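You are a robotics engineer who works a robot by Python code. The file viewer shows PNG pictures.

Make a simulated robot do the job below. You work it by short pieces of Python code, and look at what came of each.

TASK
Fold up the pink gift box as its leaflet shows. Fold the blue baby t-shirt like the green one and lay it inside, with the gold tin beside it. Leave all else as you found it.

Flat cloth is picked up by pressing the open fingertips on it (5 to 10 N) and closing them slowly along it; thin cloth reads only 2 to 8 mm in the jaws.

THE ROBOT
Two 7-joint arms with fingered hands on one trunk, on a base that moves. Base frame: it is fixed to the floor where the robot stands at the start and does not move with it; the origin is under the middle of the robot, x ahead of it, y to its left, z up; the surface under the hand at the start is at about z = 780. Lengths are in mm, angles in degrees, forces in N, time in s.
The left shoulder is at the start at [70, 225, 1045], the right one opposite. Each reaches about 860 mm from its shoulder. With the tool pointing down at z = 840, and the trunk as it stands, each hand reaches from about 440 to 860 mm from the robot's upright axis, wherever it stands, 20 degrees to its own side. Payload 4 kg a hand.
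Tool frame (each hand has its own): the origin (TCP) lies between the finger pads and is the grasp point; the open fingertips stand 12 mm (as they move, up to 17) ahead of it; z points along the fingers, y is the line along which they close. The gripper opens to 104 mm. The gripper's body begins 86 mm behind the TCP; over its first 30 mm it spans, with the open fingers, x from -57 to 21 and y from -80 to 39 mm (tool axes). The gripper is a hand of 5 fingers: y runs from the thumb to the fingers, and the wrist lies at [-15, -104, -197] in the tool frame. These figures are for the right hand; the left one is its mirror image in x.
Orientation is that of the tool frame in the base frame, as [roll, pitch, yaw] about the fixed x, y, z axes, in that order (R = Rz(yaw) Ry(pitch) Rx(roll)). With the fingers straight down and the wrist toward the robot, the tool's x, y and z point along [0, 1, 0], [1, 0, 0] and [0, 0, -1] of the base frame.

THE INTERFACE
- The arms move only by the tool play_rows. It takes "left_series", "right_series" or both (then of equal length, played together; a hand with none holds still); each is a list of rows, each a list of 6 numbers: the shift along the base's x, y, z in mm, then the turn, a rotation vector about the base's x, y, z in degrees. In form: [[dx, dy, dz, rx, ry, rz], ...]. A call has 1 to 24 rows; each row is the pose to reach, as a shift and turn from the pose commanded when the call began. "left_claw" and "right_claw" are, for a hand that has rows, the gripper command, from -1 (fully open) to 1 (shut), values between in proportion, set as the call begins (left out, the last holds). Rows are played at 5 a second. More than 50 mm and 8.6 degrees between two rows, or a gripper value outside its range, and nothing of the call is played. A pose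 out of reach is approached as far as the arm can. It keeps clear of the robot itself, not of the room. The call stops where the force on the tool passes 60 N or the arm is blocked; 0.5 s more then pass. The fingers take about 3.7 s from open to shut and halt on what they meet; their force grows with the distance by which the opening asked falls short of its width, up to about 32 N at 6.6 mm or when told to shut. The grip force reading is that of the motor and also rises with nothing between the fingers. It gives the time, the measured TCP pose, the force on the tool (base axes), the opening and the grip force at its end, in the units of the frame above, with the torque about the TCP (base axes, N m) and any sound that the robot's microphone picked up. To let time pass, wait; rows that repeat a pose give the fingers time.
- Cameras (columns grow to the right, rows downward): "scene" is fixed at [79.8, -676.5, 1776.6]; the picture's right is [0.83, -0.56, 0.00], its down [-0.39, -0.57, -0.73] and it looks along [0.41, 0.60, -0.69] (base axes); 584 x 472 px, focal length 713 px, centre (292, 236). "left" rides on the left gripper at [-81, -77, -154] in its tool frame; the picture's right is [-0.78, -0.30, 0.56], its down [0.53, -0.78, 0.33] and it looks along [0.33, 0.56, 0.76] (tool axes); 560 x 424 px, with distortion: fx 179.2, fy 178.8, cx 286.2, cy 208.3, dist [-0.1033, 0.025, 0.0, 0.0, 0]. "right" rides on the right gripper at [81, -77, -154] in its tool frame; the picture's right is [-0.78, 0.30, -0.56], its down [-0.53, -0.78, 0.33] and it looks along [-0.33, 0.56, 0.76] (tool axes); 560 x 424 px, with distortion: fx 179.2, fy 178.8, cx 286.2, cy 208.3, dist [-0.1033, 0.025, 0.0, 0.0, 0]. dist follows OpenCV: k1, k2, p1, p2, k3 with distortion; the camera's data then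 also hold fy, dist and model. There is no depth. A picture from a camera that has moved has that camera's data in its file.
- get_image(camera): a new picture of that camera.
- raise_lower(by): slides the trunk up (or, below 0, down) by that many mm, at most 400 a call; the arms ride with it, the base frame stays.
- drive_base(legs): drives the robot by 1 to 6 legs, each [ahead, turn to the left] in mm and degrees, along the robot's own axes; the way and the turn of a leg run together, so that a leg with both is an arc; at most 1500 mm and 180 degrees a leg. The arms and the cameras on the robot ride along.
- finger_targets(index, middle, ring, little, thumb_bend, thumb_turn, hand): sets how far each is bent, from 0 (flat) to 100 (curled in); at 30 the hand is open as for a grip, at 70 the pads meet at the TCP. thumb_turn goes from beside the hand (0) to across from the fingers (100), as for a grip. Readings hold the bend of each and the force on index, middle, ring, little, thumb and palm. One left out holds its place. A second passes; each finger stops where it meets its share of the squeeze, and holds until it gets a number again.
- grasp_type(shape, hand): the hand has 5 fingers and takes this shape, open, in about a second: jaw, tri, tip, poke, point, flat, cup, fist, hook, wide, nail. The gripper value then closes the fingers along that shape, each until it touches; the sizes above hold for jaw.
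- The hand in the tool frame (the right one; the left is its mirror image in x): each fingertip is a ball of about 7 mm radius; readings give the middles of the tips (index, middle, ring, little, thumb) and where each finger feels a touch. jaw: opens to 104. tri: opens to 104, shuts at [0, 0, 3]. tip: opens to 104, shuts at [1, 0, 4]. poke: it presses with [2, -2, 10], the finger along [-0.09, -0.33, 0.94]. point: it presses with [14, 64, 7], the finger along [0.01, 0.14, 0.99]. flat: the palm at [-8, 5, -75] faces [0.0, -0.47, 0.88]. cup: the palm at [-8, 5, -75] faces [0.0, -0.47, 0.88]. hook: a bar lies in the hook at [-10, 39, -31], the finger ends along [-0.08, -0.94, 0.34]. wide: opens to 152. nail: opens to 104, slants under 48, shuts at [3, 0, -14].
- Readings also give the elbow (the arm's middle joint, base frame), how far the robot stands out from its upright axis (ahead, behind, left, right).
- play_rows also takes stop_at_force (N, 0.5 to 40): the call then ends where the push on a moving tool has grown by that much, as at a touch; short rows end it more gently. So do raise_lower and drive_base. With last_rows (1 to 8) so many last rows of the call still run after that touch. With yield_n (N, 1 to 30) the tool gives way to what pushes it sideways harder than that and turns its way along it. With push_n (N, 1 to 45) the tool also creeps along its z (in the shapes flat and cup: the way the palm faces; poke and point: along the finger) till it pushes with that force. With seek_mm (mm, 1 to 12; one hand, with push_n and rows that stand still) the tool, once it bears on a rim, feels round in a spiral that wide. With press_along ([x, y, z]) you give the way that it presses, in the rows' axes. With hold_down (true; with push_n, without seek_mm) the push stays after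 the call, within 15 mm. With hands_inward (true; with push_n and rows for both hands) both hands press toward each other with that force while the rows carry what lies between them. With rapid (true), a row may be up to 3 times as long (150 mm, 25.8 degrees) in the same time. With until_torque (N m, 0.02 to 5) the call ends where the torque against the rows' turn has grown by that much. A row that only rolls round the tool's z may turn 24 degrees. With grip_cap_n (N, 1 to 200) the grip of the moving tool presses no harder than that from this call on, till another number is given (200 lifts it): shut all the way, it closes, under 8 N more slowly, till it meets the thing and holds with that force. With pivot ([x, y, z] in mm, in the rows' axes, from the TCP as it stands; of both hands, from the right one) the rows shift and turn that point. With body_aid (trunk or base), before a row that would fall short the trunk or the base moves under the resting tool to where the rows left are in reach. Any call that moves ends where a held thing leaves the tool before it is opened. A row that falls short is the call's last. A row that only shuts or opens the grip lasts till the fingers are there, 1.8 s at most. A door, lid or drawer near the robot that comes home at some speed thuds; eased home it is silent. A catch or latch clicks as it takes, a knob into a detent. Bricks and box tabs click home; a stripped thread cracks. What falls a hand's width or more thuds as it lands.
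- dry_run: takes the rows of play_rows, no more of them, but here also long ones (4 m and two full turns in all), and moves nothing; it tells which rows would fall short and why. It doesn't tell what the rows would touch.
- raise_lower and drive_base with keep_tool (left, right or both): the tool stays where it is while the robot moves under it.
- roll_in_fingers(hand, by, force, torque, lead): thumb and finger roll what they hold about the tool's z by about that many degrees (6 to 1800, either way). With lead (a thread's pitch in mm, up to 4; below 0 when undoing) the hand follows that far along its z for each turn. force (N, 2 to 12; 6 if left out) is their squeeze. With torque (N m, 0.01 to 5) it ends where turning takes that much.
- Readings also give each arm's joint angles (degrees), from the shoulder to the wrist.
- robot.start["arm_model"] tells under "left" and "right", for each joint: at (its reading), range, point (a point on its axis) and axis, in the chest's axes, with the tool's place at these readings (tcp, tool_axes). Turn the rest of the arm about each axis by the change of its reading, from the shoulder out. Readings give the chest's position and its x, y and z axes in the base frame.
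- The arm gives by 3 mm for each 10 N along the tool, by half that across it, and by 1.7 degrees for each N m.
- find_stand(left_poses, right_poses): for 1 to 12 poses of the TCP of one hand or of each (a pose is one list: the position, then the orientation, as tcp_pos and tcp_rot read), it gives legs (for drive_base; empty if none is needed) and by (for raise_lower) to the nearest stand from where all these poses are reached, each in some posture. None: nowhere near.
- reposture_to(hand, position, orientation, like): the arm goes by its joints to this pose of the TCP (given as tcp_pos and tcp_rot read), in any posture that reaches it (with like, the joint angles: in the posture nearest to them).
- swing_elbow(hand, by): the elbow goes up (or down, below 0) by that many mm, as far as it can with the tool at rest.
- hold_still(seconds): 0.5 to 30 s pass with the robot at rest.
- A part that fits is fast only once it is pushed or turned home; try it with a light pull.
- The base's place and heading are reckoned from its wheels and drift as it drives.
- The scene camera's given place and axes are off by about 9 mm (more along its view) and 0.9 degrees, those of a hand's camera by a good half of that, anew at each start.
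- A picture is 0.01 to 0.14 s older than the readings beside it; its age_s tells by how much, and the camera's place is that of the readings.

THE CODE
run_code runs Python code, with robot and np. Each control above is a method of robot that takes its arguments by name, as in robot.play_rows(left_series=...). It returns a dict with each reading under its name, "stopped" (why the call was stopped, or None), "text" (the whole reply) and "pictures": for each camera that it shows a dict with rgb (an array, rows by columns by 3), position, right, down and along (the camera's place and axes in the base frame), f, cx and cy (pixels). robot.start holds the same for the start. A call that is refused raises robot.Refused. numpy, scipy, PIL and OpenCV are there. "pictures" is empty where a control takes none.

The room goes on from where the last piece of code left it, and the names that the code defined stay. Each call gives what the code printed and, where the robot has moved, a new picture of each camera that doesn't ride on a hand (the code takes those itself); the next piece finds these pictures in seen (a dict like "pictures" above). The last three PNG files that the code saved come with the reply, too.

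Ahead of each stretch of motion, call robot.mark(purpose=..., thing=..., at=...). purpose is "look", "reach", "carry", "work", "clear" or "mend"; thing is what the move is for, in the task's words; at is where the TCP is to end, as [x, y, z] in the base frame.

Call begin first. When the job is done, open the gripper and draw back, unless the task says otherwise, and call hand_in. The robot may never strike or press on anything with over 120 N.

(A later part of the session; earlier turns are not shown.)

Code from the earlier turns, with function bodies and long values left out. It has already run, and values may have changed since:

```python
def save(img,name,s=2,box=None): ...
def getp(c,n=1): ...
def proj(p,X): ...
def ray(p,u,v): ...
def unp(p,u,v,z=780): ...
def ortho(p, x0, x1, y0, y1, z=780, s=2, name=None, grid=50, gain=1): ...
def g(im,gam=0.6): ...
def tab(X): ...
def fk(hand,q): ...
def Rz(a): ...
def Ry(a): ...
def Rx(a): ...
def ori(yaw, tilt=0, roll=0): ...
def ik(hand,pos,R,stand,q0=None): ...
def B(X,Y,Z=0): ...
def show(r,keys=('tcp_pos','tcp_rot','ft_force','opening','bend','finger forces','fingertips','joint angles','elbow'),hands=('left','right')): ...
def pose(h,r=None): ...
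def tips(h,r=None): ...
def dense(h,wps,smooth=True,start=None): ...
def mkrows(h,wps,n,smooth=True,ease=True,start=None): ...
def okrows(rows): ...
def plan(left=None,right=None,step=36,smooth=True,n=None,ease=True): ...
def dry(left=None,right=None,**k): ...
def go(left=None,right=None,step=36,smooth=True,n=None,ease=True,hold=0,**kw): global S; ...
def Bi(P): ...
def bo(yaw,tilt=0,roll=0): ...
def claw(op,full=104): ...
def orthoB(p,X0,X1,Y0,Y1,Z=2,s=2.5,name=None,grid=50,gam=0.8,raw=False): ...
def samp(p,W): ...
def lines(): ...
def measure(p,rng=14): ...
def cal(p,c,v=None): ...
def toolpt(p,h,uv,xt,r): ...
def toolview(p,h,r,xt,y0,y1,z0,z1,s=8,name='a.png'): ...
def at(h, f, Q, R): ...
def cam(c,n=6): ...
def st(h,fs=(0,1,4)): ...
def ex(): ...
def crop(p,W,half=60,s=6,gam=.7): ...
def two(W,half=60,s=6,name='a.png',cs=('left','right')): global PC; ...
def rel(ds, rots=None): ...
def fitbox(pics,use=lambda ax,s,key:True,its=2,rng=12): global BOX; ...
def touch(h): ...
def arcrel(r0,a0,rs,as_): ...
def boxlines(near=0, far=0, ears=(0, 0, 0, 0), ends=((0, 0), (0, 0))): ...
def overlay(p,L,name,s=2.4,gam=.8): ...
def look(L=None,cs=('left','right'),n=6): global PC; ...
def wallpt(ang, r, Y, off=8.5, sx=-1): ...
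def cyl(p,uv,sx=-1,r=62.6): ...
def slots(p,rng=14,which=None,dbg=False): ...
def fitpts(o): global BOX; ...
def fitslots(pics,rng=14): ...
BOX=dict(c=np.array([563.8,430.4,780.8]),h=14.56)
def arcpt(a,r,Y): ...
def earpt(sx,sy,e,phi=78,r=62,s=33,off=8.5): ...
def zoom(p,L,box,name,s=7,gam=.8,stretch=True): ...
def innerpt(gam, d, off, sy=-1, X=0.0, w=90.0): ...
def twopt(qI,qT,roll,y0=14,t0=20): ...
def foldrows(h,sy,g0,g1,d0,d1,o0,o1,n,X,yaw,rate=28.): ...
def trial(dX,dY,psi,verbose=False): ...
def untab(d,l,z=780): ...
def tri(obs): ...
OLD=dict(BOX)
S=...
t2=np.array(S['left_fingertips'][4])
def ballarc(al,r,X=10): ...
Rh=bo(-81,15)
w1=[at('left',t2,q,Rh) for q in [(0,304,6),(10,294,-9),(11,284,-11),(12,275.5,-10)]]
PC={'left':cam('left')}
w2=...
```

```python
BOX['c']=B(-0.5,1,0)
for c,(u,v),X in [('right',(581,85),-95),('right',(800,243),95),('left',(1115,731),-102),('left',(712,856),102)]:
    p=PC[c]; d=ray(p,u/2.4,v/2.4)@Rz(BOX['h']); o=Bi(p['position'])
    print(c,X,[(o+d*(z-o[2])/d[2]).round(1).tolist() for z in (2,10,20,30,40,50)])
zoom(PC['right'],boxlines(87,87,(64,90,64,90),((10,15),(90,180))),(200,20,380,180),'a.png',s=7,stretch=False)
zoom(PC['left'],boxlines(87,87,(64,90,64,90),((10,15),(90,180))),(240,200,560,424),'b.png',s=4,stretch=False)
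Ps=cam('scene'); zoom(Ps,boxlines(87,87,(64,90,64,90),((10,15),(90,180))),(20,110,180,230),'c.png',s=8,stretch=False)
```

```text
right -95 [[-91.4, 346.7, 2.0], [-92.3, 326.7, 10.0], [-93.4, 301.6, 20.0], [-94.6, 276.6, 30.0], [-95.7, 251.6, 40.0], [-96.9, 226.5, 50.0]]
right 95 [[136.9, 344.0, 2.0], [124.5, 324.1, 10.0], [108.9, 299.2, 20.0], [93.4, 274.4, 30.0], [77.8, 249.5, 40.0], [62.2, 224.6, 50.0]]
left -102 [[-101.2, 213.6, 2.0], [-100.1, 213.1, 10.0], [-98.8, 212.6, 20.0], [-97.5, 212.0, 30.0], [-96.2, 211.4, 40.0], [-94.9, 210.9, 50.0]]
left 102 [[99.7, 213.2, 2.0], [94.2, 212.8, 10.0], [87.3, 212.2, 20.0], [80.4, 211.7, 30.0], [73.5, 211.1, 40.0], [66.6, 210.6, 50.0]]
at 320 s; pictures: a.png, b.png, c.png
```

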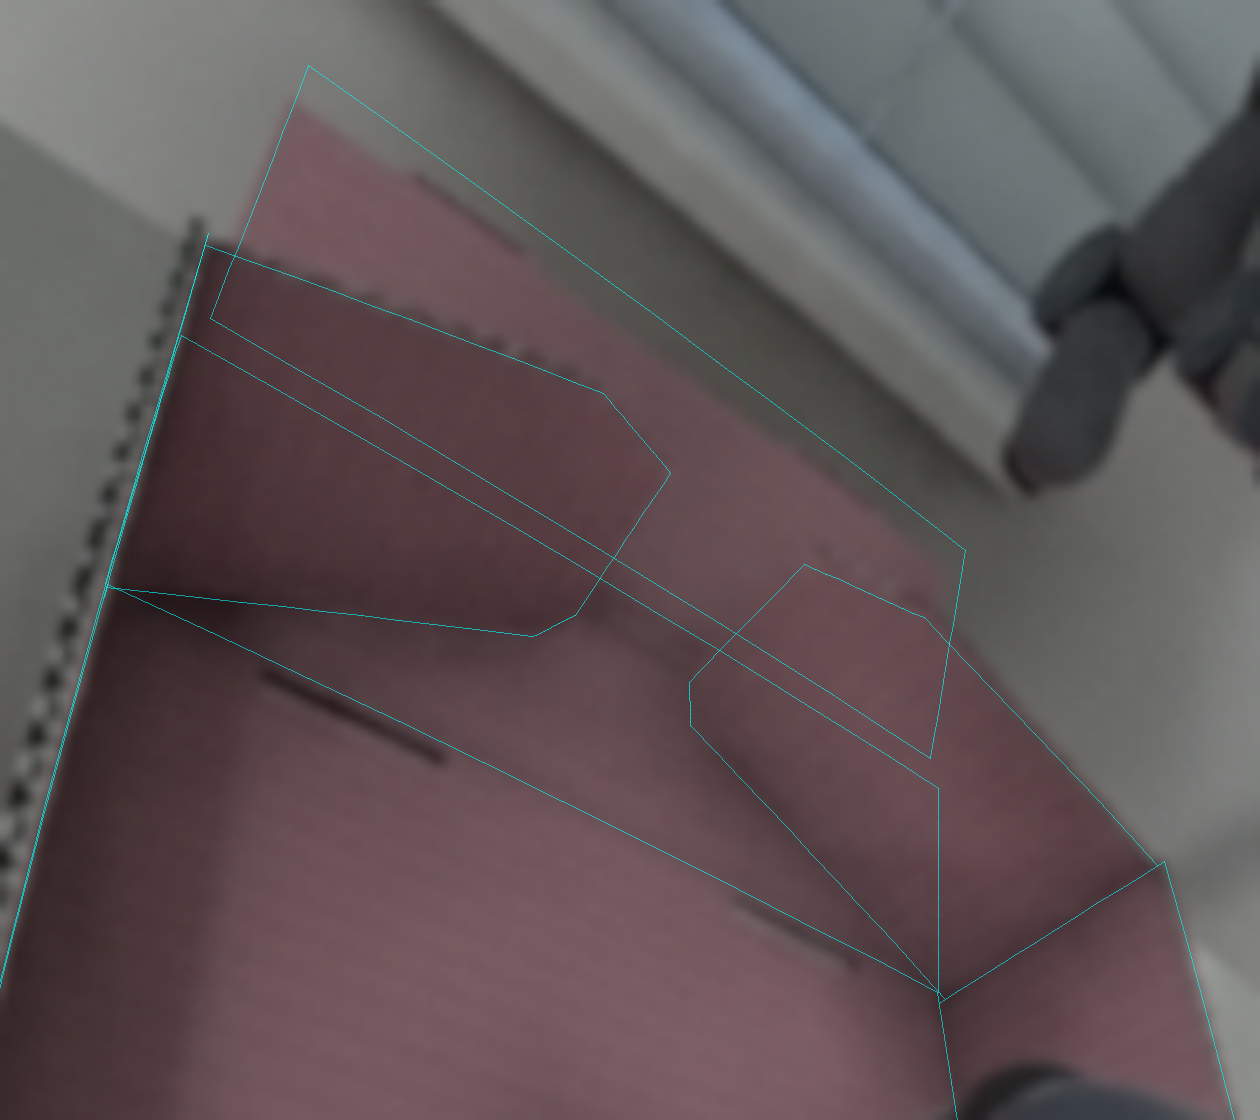

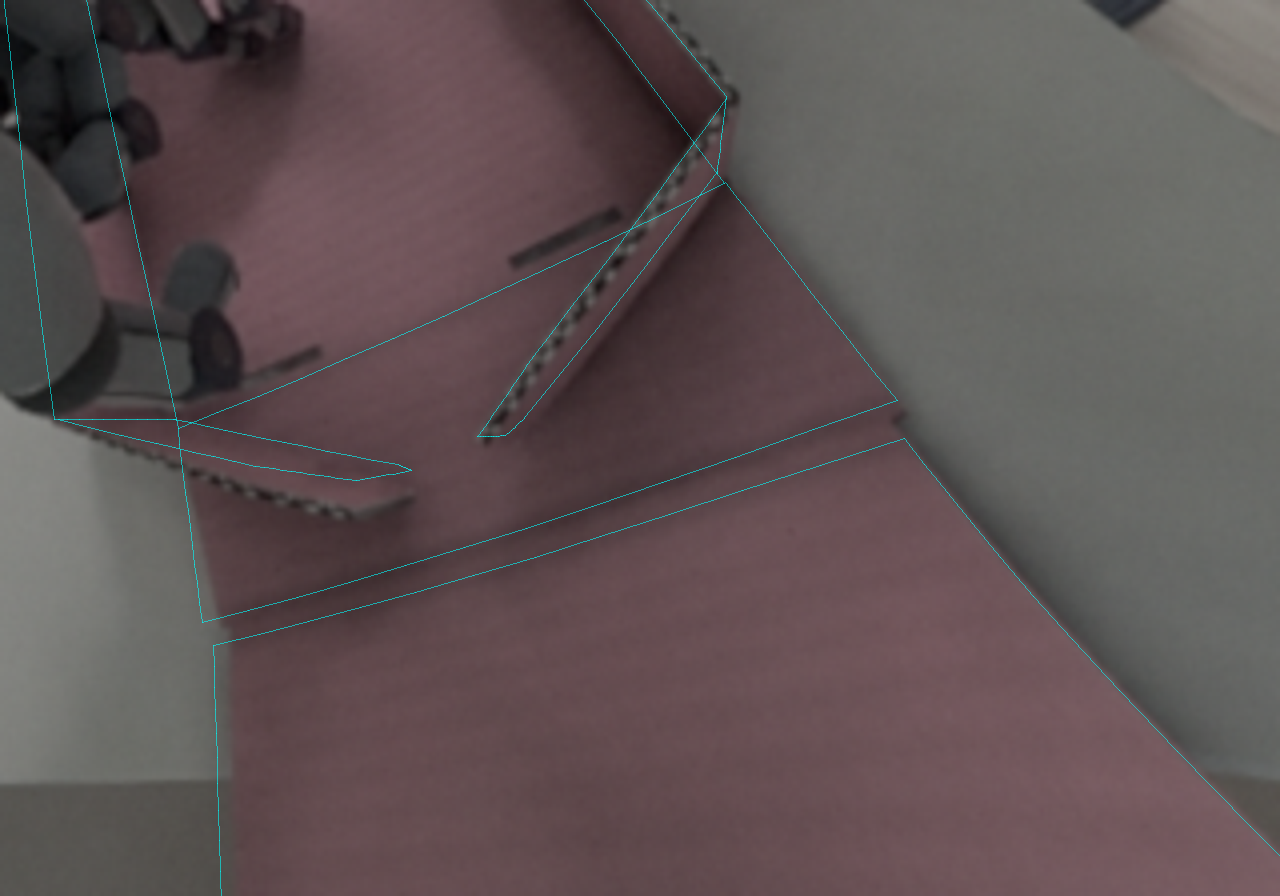

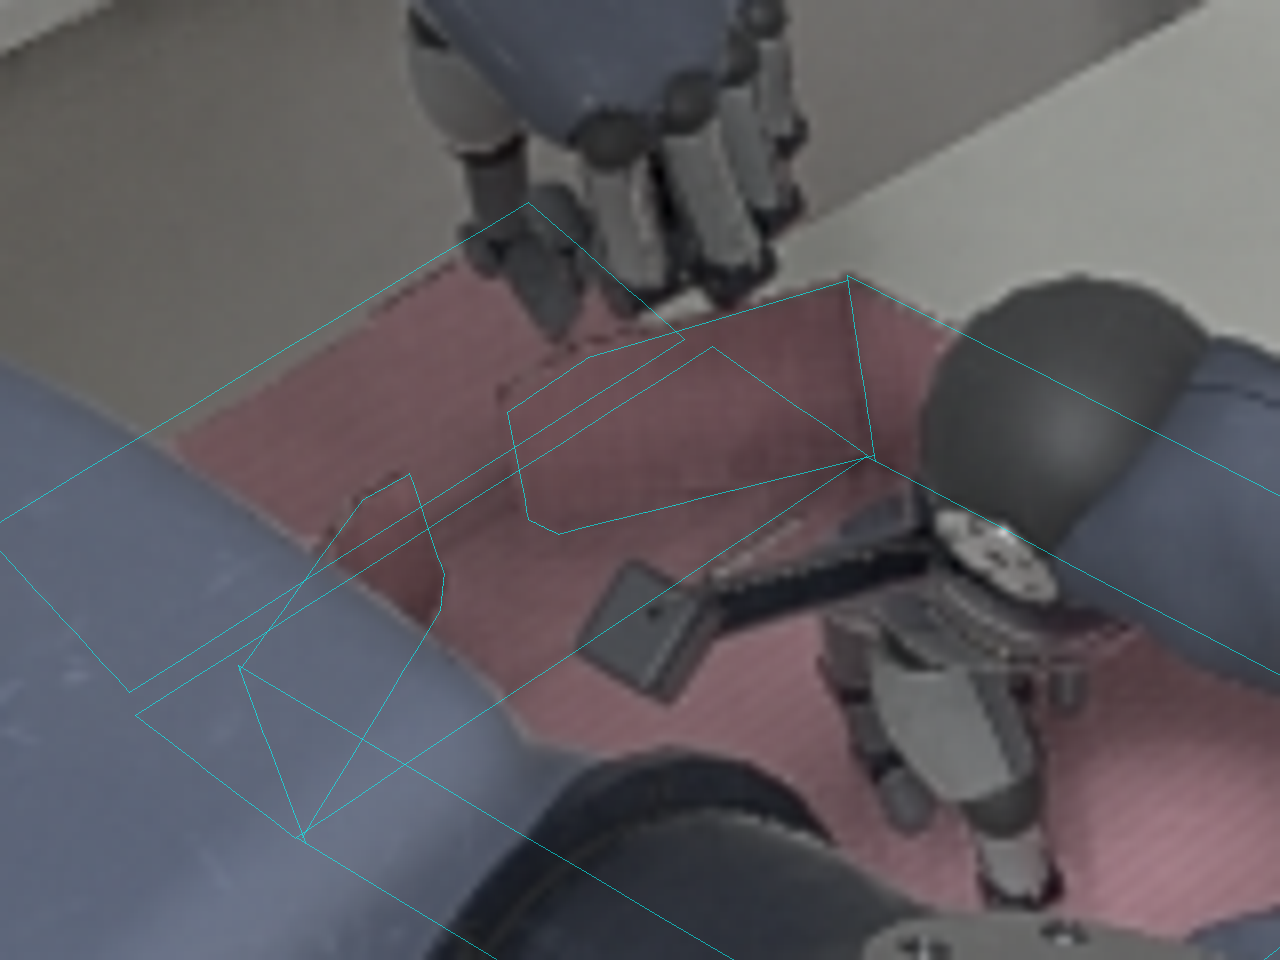

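```python
t2=np.array(S['left_fingertips'][4]); print(t2)
w0=[at('left',t2,(-2,210,118),bo(-90,10)),at('left',t2,(-11,275,95),bo(-90,14)),at('left',t2,(-11,288,62),bo(-90,15))]
robot.mark(purpose='mend',thing='pink gift box: left end flap and ears',at=at('left',t2,(-11,288,12),bo(-90,15))[0].tolist())
S=robot.finger_targets(index=36,middle=36,ring=36,little=36,hand='left'); print(S['left_bend'])
go(left=w0,step=18); ex(); st('left',(0,1,2,3,4)); print(S['left_bend'],S['left_fingertips'])
look(boxlines(87,87,(64,90,59,90),((1,27),(90,180))))
```

```text
[ -1.3 -31.5  -6.4]
[85.0, 85.0, 88.0, 90.0, 44.0, 100.0]
  t 323.7 stopped: None | 
left tcpB [-10.5 256.5  63.4] tipsB [[-16.3, 238.5, 76.4], [0.9, 231.3, 80.6], [16.5, 243.7, 85.1], [27.6, 257.4, 95.3], [-11.6, 288.6, 61.7]] F_B [-0.2  0.3  1.6] ff [0.0, 0.0, 0.0, 0.0, 0.0, 0.0] open 35.5
[70.0, 61.0, 71.0, 76.0, 43.0, 100.0] [[-5.8, 20.7, -8.1], [11.4, 28.7, -10.4], [27.0, 17.8, -17.9], [38.0, 7.0, -31.2], [-1.3, -31.5, -6.4]]
at 324 s; pictures: scene, a.png, b.png
```

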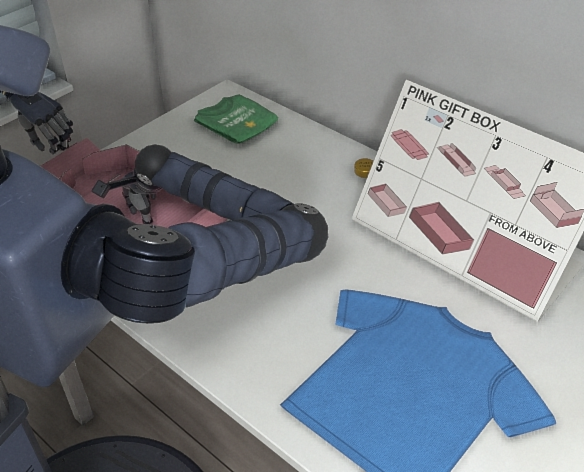

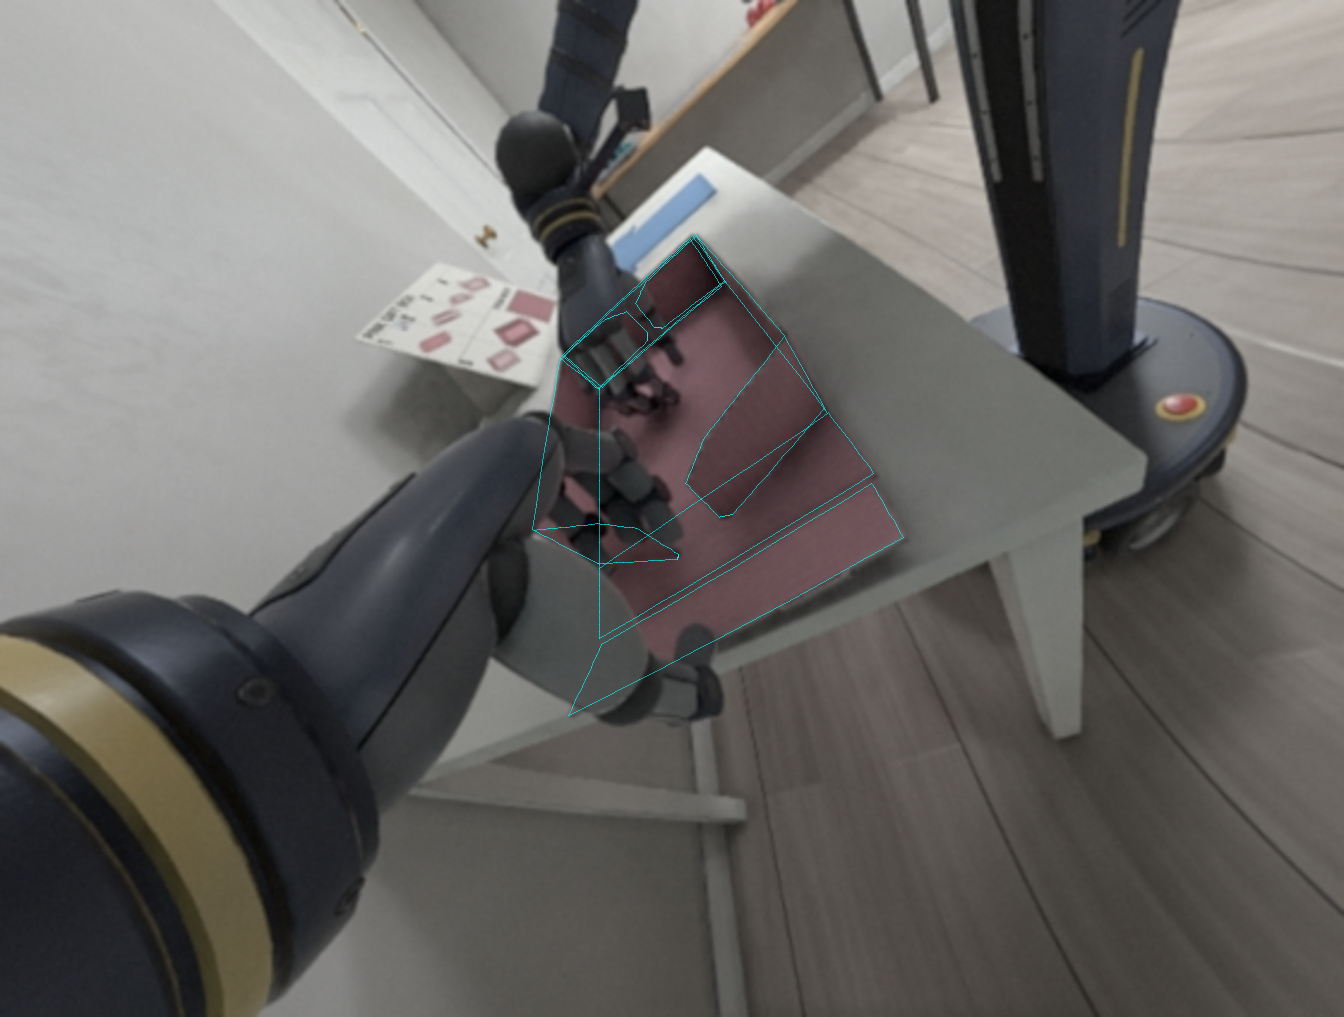

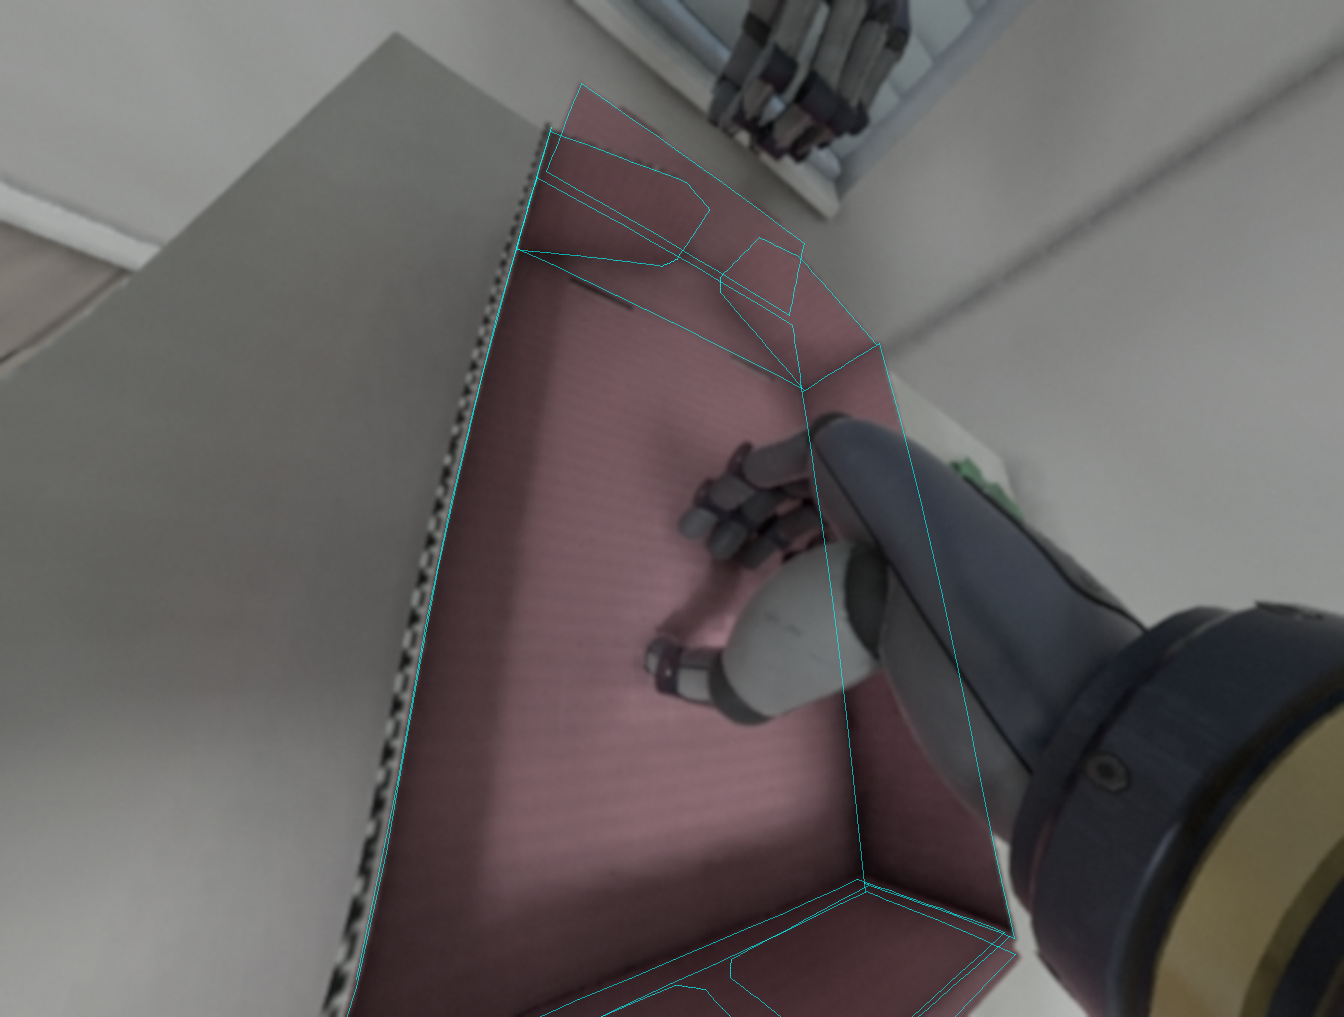

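```python
go(left=[at('left',t2,(-11,289,13),bo(-90,15))],n=8); ex(); st('left',(0,1,2,3,4)); print(S['left_bend'],S['left_fingertips'])
look(boxlines(87,87,(64,90,59,90),((1,27),(90,180))))
```

```text
t 325.8 stopped: None | 
left tcpB [ -9.5 256.6  15.1] tipsB [[-15.7, 231.6, 24.4], [1.4, 219.8, 28.6], [17.5, 229.3, 31.8], [28.8, 250.7, 41.9], [-10.9, 288.7, 13.0]] F_B [-1.3  0.   0.4] ff [0.1, 0.0, 0.0, 0.0, 0.0, 0.0] open 43.5
[58.0, 48.0, 56.0, 72.0, 43.0, 100.0] [[-6.3, 26.6, -2.4], [10.8, 39.1, -3.4], [26.9, 30.8, -9.0], [38.2, 12.9, -24.3], [-1.3, -31.5, -6.4]]
at 326 s; pictures: scene, a.png, b.png
```

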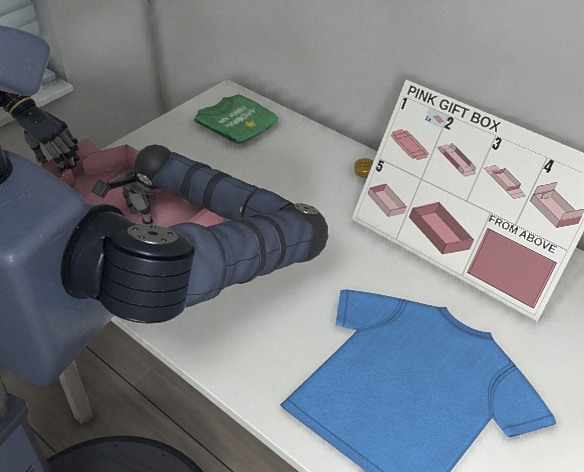

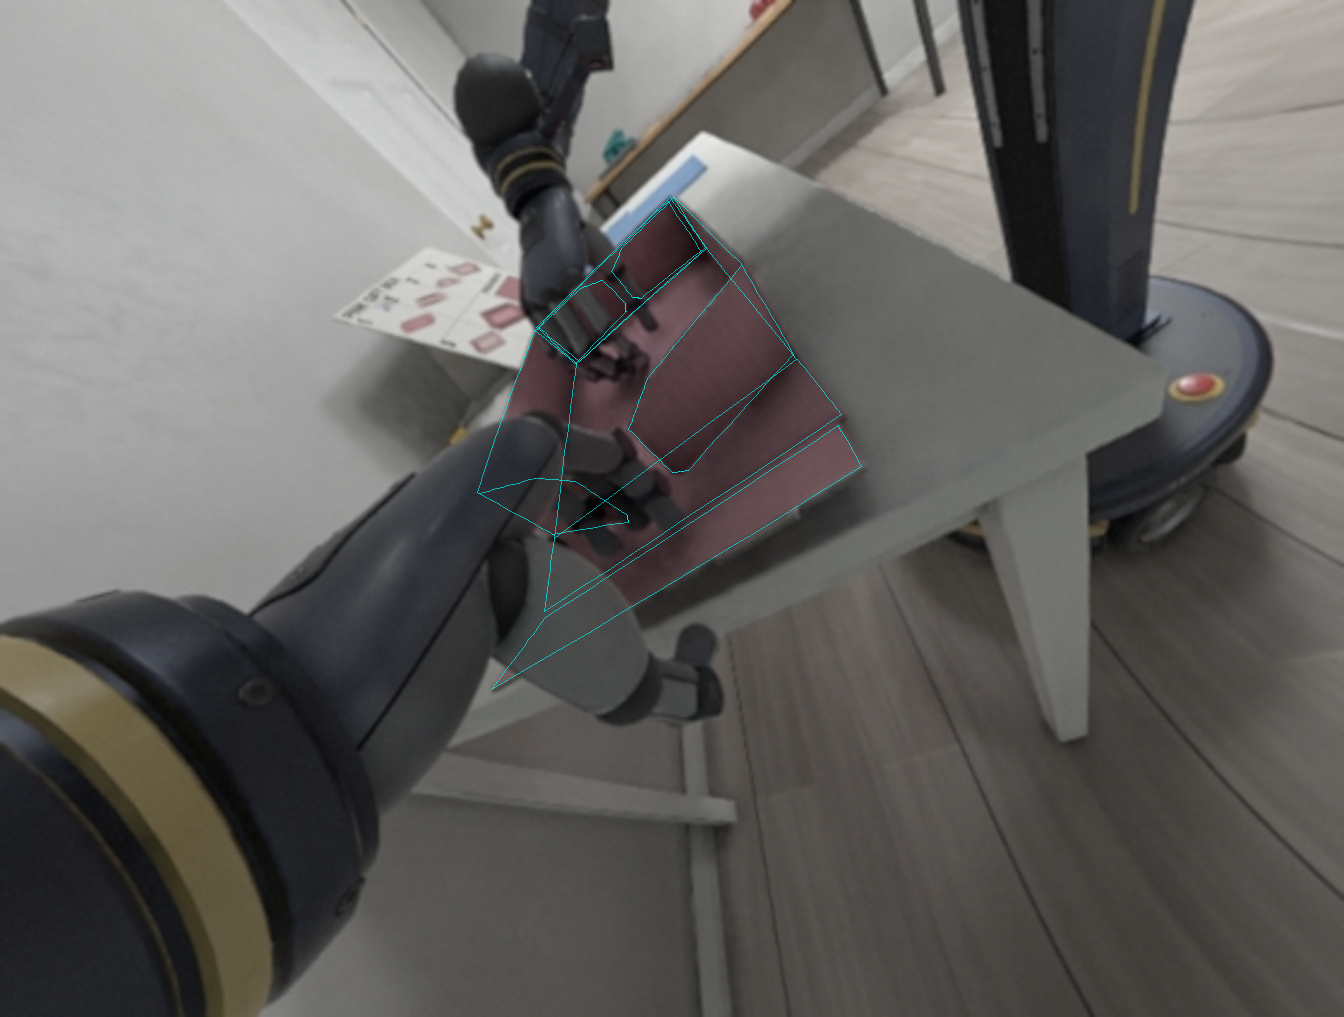

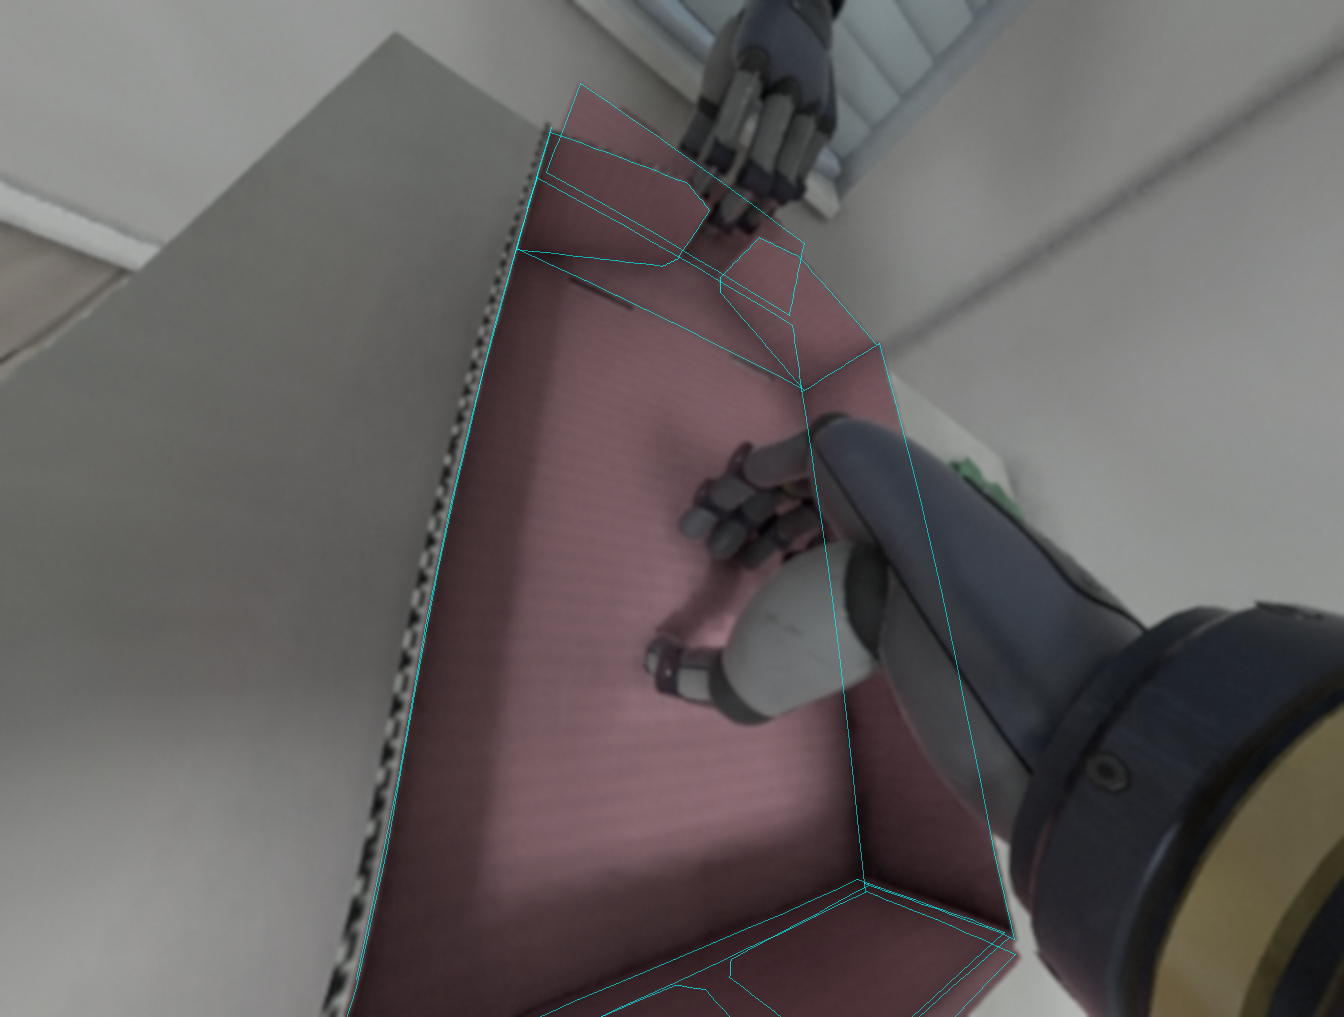

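```python
robot.mark(purpose='work',thing='pink gift box: left ears and end wall',at=at('left',t2,(-11,166,96),bo(-90,-6))[0].tolist())
go(left=[at('left',t2,(-10.5,270,11),bo(-90,15)),at('left',t2,(-10.5,255,12),bo(-90,14))],n=13); ex(); st('left',(0,1,2,3,4)); print(S['left_bend'],S['left_fingertips'])
look(boxlines(87,87,(76,90,76,90),((1,32),(90,180))))
w3=[at('left',t2,(-10.5,y,z),bo(-90,tl)) for y,z,tl in [(248,24,7),(241,38,0),(231,54,-8),(215,72,-14),(196,86,-13),(178,93,-9),(160,96,-5)]]
dry(left=w3,step=10)
```

```text
t 328.9 stopped: None | 
left tcpB [ -9.4 224.6  13.9] tipsB [[-16.0, 185.9, 19.8], [2.2, 174.0, 21.8], [17.3, 180.3, 25.3], [29.6, 204.1, 34.9], [-10.5, 256.7, 12.6]] F_B [-1.1  6.3  2.1] ff [0.1, 0.3, 0.3, 0.1, 3.7, 0.0] open 55.5
[46.0, 36.0, 40.0, 60.0, 44.0, 99.0] [[-6.5, 39.0, 3.5], [11.8, 51.0, 4.4], [26.8, 45.7, -0.5], [39.0, 24.8, -15.5], [-1.3, -31.5, -6.4]]
dry 23 every row is in reach
left fingertips at the last pose, as now bent (base frame): [[403.0, 506.0, 861.0], [423.0, 500.0, 859.0], [437.0, 510.0, 865.0], [442.0, 532.0, 880.0], [385.0, 572.0, 877.0]]
at 329 s; pictures: scene, a.png, b.png
```

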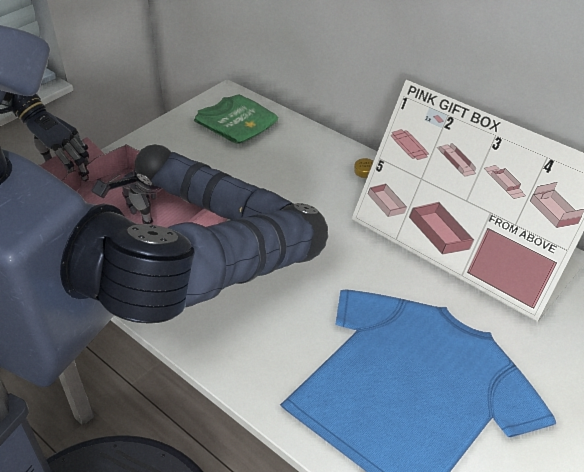

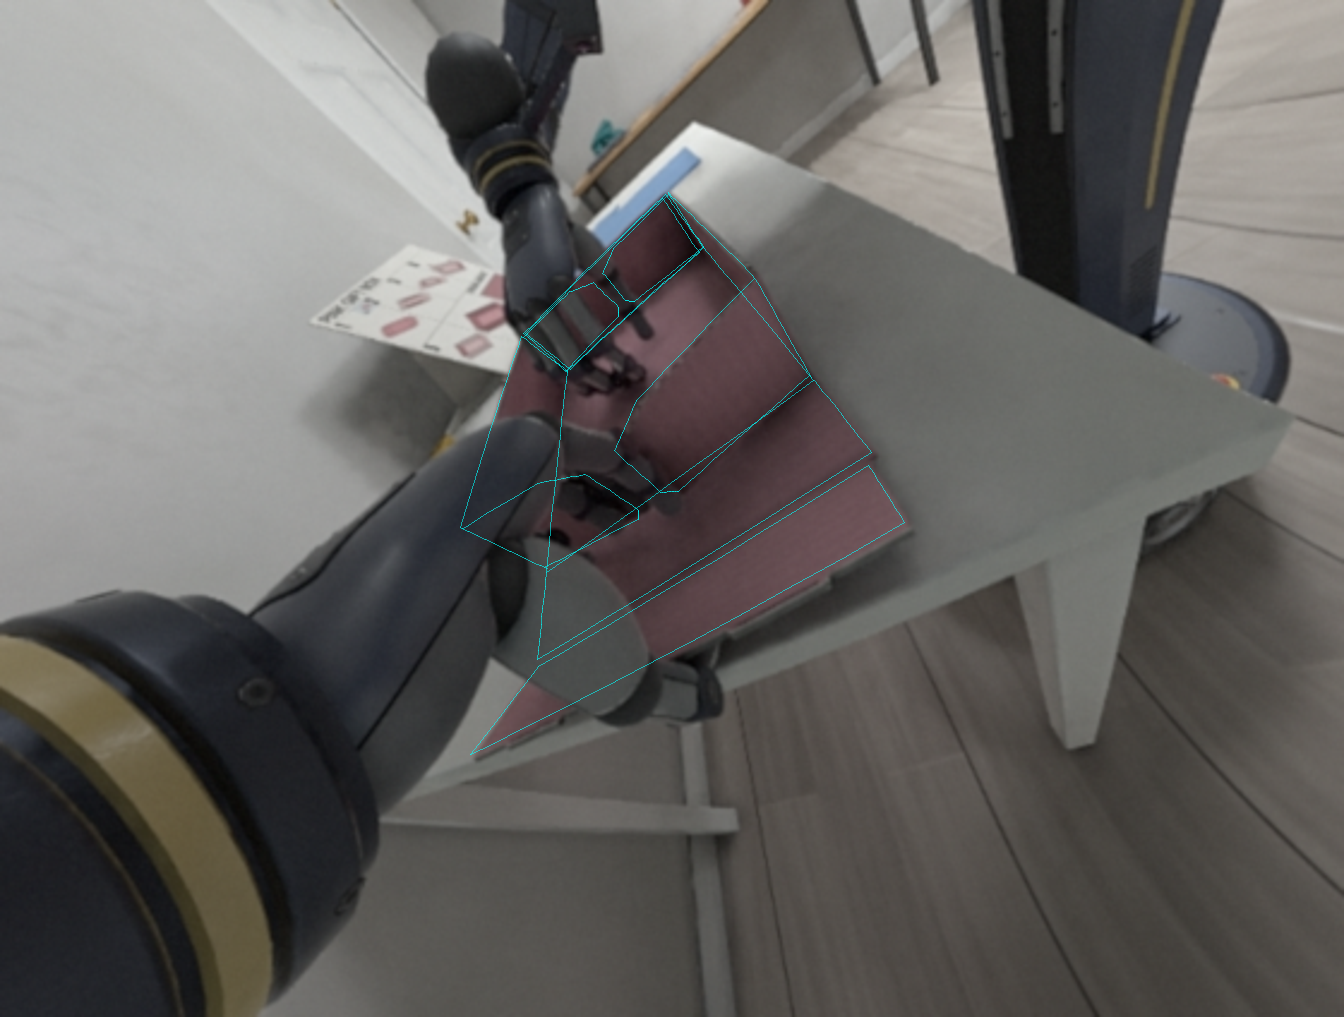

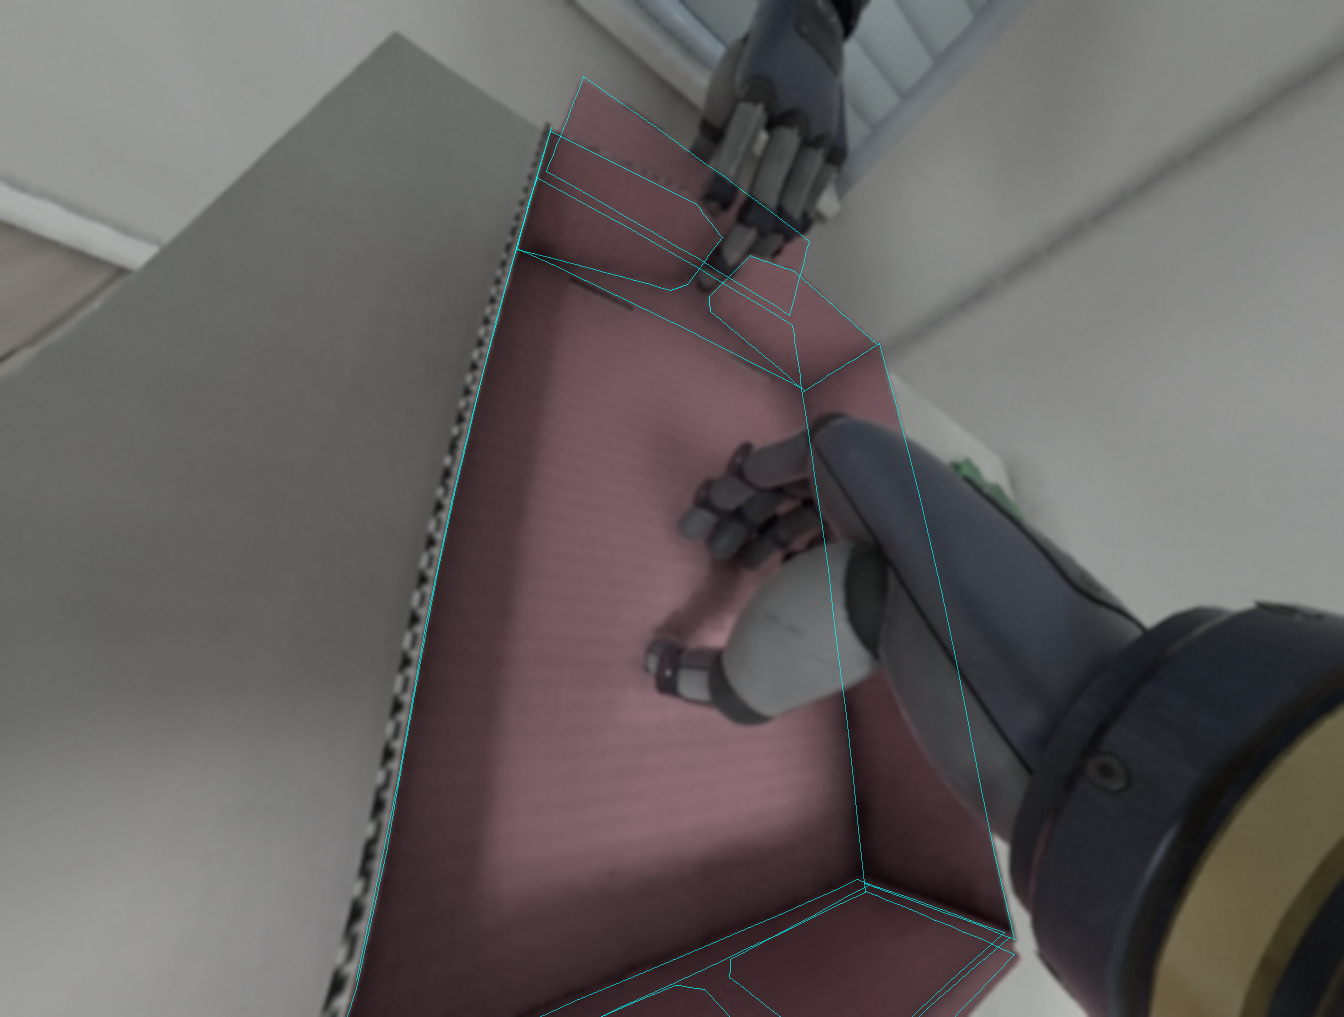

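```python
w3=[at('left',t2,(-10.5,y,z),bo(-90,tl)) for y,z,tl in [(251,24,7),(243,38,0),(232,54,-8),(215,72,-14)]]
go(left=w3,n=13); ex(); st('left',(0,1,2,3,4)); touch('left'); st('right')
look(boxlines(87,87,(100,90,100,90),((30,57),(90,180))))
```

```text
t 332.0 stopped: None | 
left tcpB [ -9.4 185.7  57.3] tipsB [[-14.8, 143.8, 43.3], [2.7, 137.3, 40.9], [19.2, 135.7, 45.8], [30.3, 153.2, 63.4], [-11.8, 215.6, 70.1]] F_B [ 1.3  4.6 -1.3] ff [0.3, 0.1, 0.4, 0.1, 2.2, 0.0] open 62.2
left_touch: [[-10.1, 54.1, -11.5], -, [31.9, 64.2, -13.7], -, [-2.3, -26.1, -7.4]] B: [[-19.2, 130.4, 55.4], [22.8, 120.3, 55.4], [-11.9, 209.3, 70.7]]
right tcpB [ -7.7 -10.2  13.5] tipsB [[-3.2, 18.6, 8.8], [12.2, 12.2, 10.8], [-18.0, -38.6, 10.6]] F_B [-0.4 -3.1 15.6] ff [3.6, 0.1, 0.0, 0.0, 11.1, 0.1] open 43.8
at 332 s; pictures: scene, a.png, b.png
```

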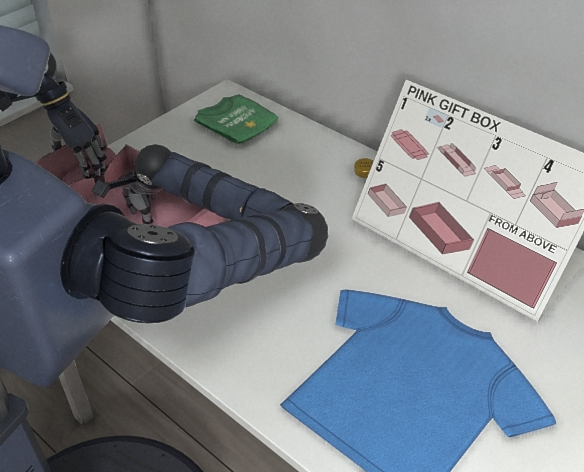

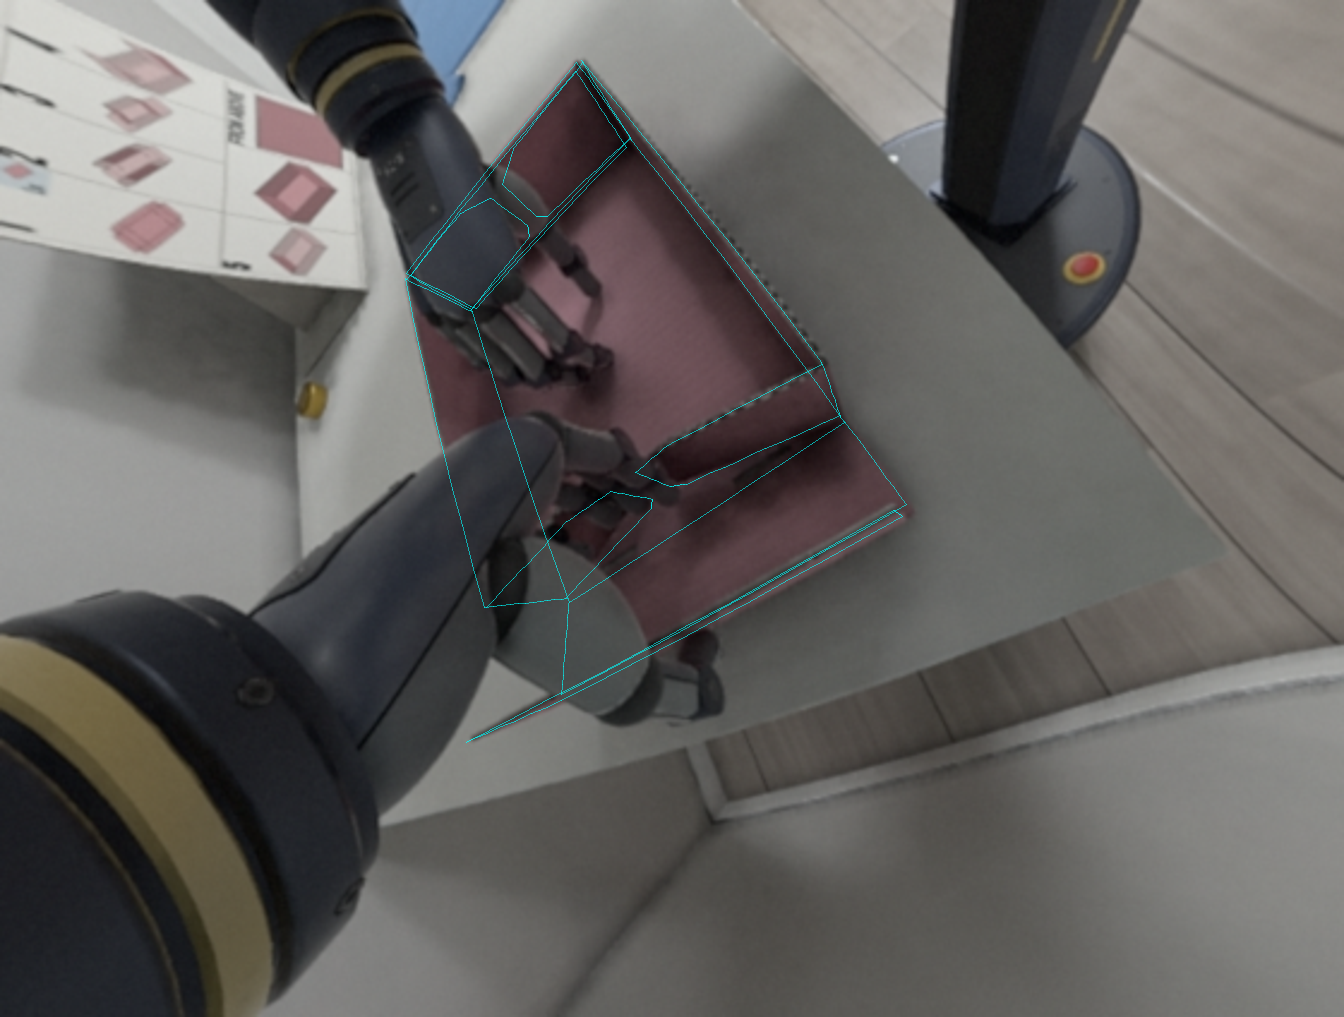

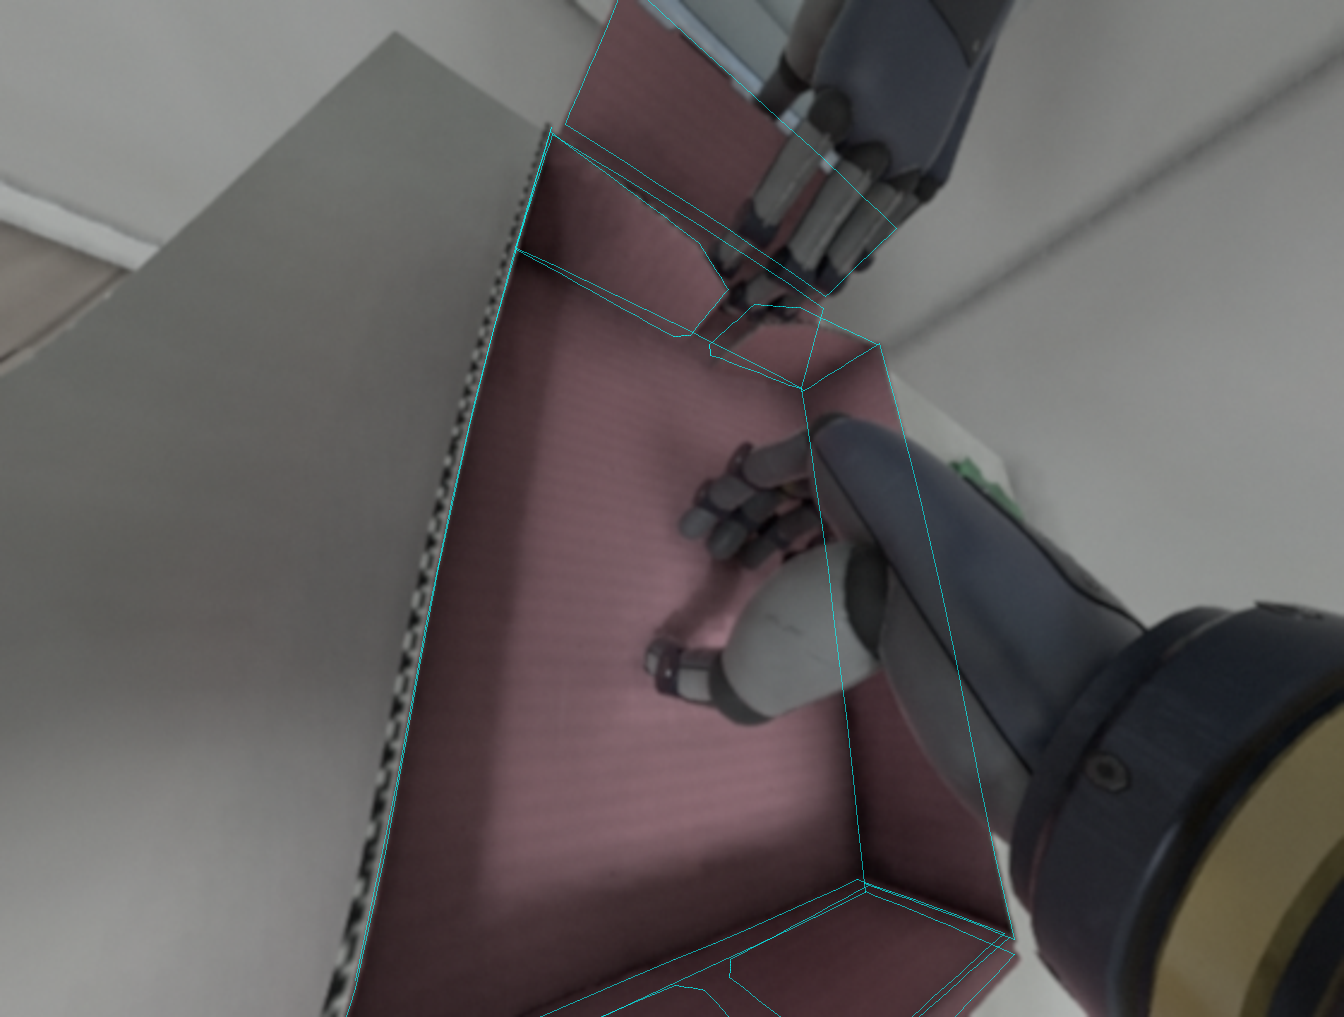

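```python
w3=[at('left',t2,(-10.5,y,z),bo(-90,tl)) for y,z,tl in [(197,85,-12),(178,93,-7),(160,96,-2),(142,95,3)]]
dry(left=w3,n=9)
go(left=w3,n=9); ex(); st('left',(0,1,2,3,4)); touch('left'); st('right')
look(boxlines(87,87,(88,90,88,90),((72,57),(90,180))))
```

```text
dry 9 every row is in reach
left fingertips at the last pose, as now bent (base frame): [[411.0, 483.0, 870.0], [429.0, 482.0, 871.0], [446.0, 486.0, 875.0], [449.0, 511.0, 887.0], [391.0, 557.0, 875.0]]
  t 332.7 stopped: stopped in row 2 (left hand): the held thing left the tool; the commanded pose is now the measured one | stopped in row 2 (left hand): the held thing left the tool; the commanded pose is now the measured one
left tcpB [ -9.4 173.6  67.4] tipsB [[-14.9, 129.8, 53.4], [2.4, 124.8, 52.0], [16.8, 122.3, 55.7], [30.2, 140.9, 73.9], [-10.8, 205.4, 77.9]] F_B [ 0.3  4.4 -2.4] ff [0.3, 0.0, 0.3, 0.0, 2.2, 0.0] open 64.0
left_touch: [-, -, -, -, [-1.8, -26.1, -4.7]] B: [[-11.1, 198.0, 77.7]]
right tcpB [ -7.7 -10.3  13.5] tipsB [[-3.2, 18.5, 8.8], [12.2, 12.1, 10.8], [-18.1, -38.7, 10.6]] F_B [-0.3 -3.2 16.1] ff [3.5, 0.0, 0.0, 0.0, 11.8, 0.1] open 43.8
at 333 s; pictures: scene, a.png, b.png
```

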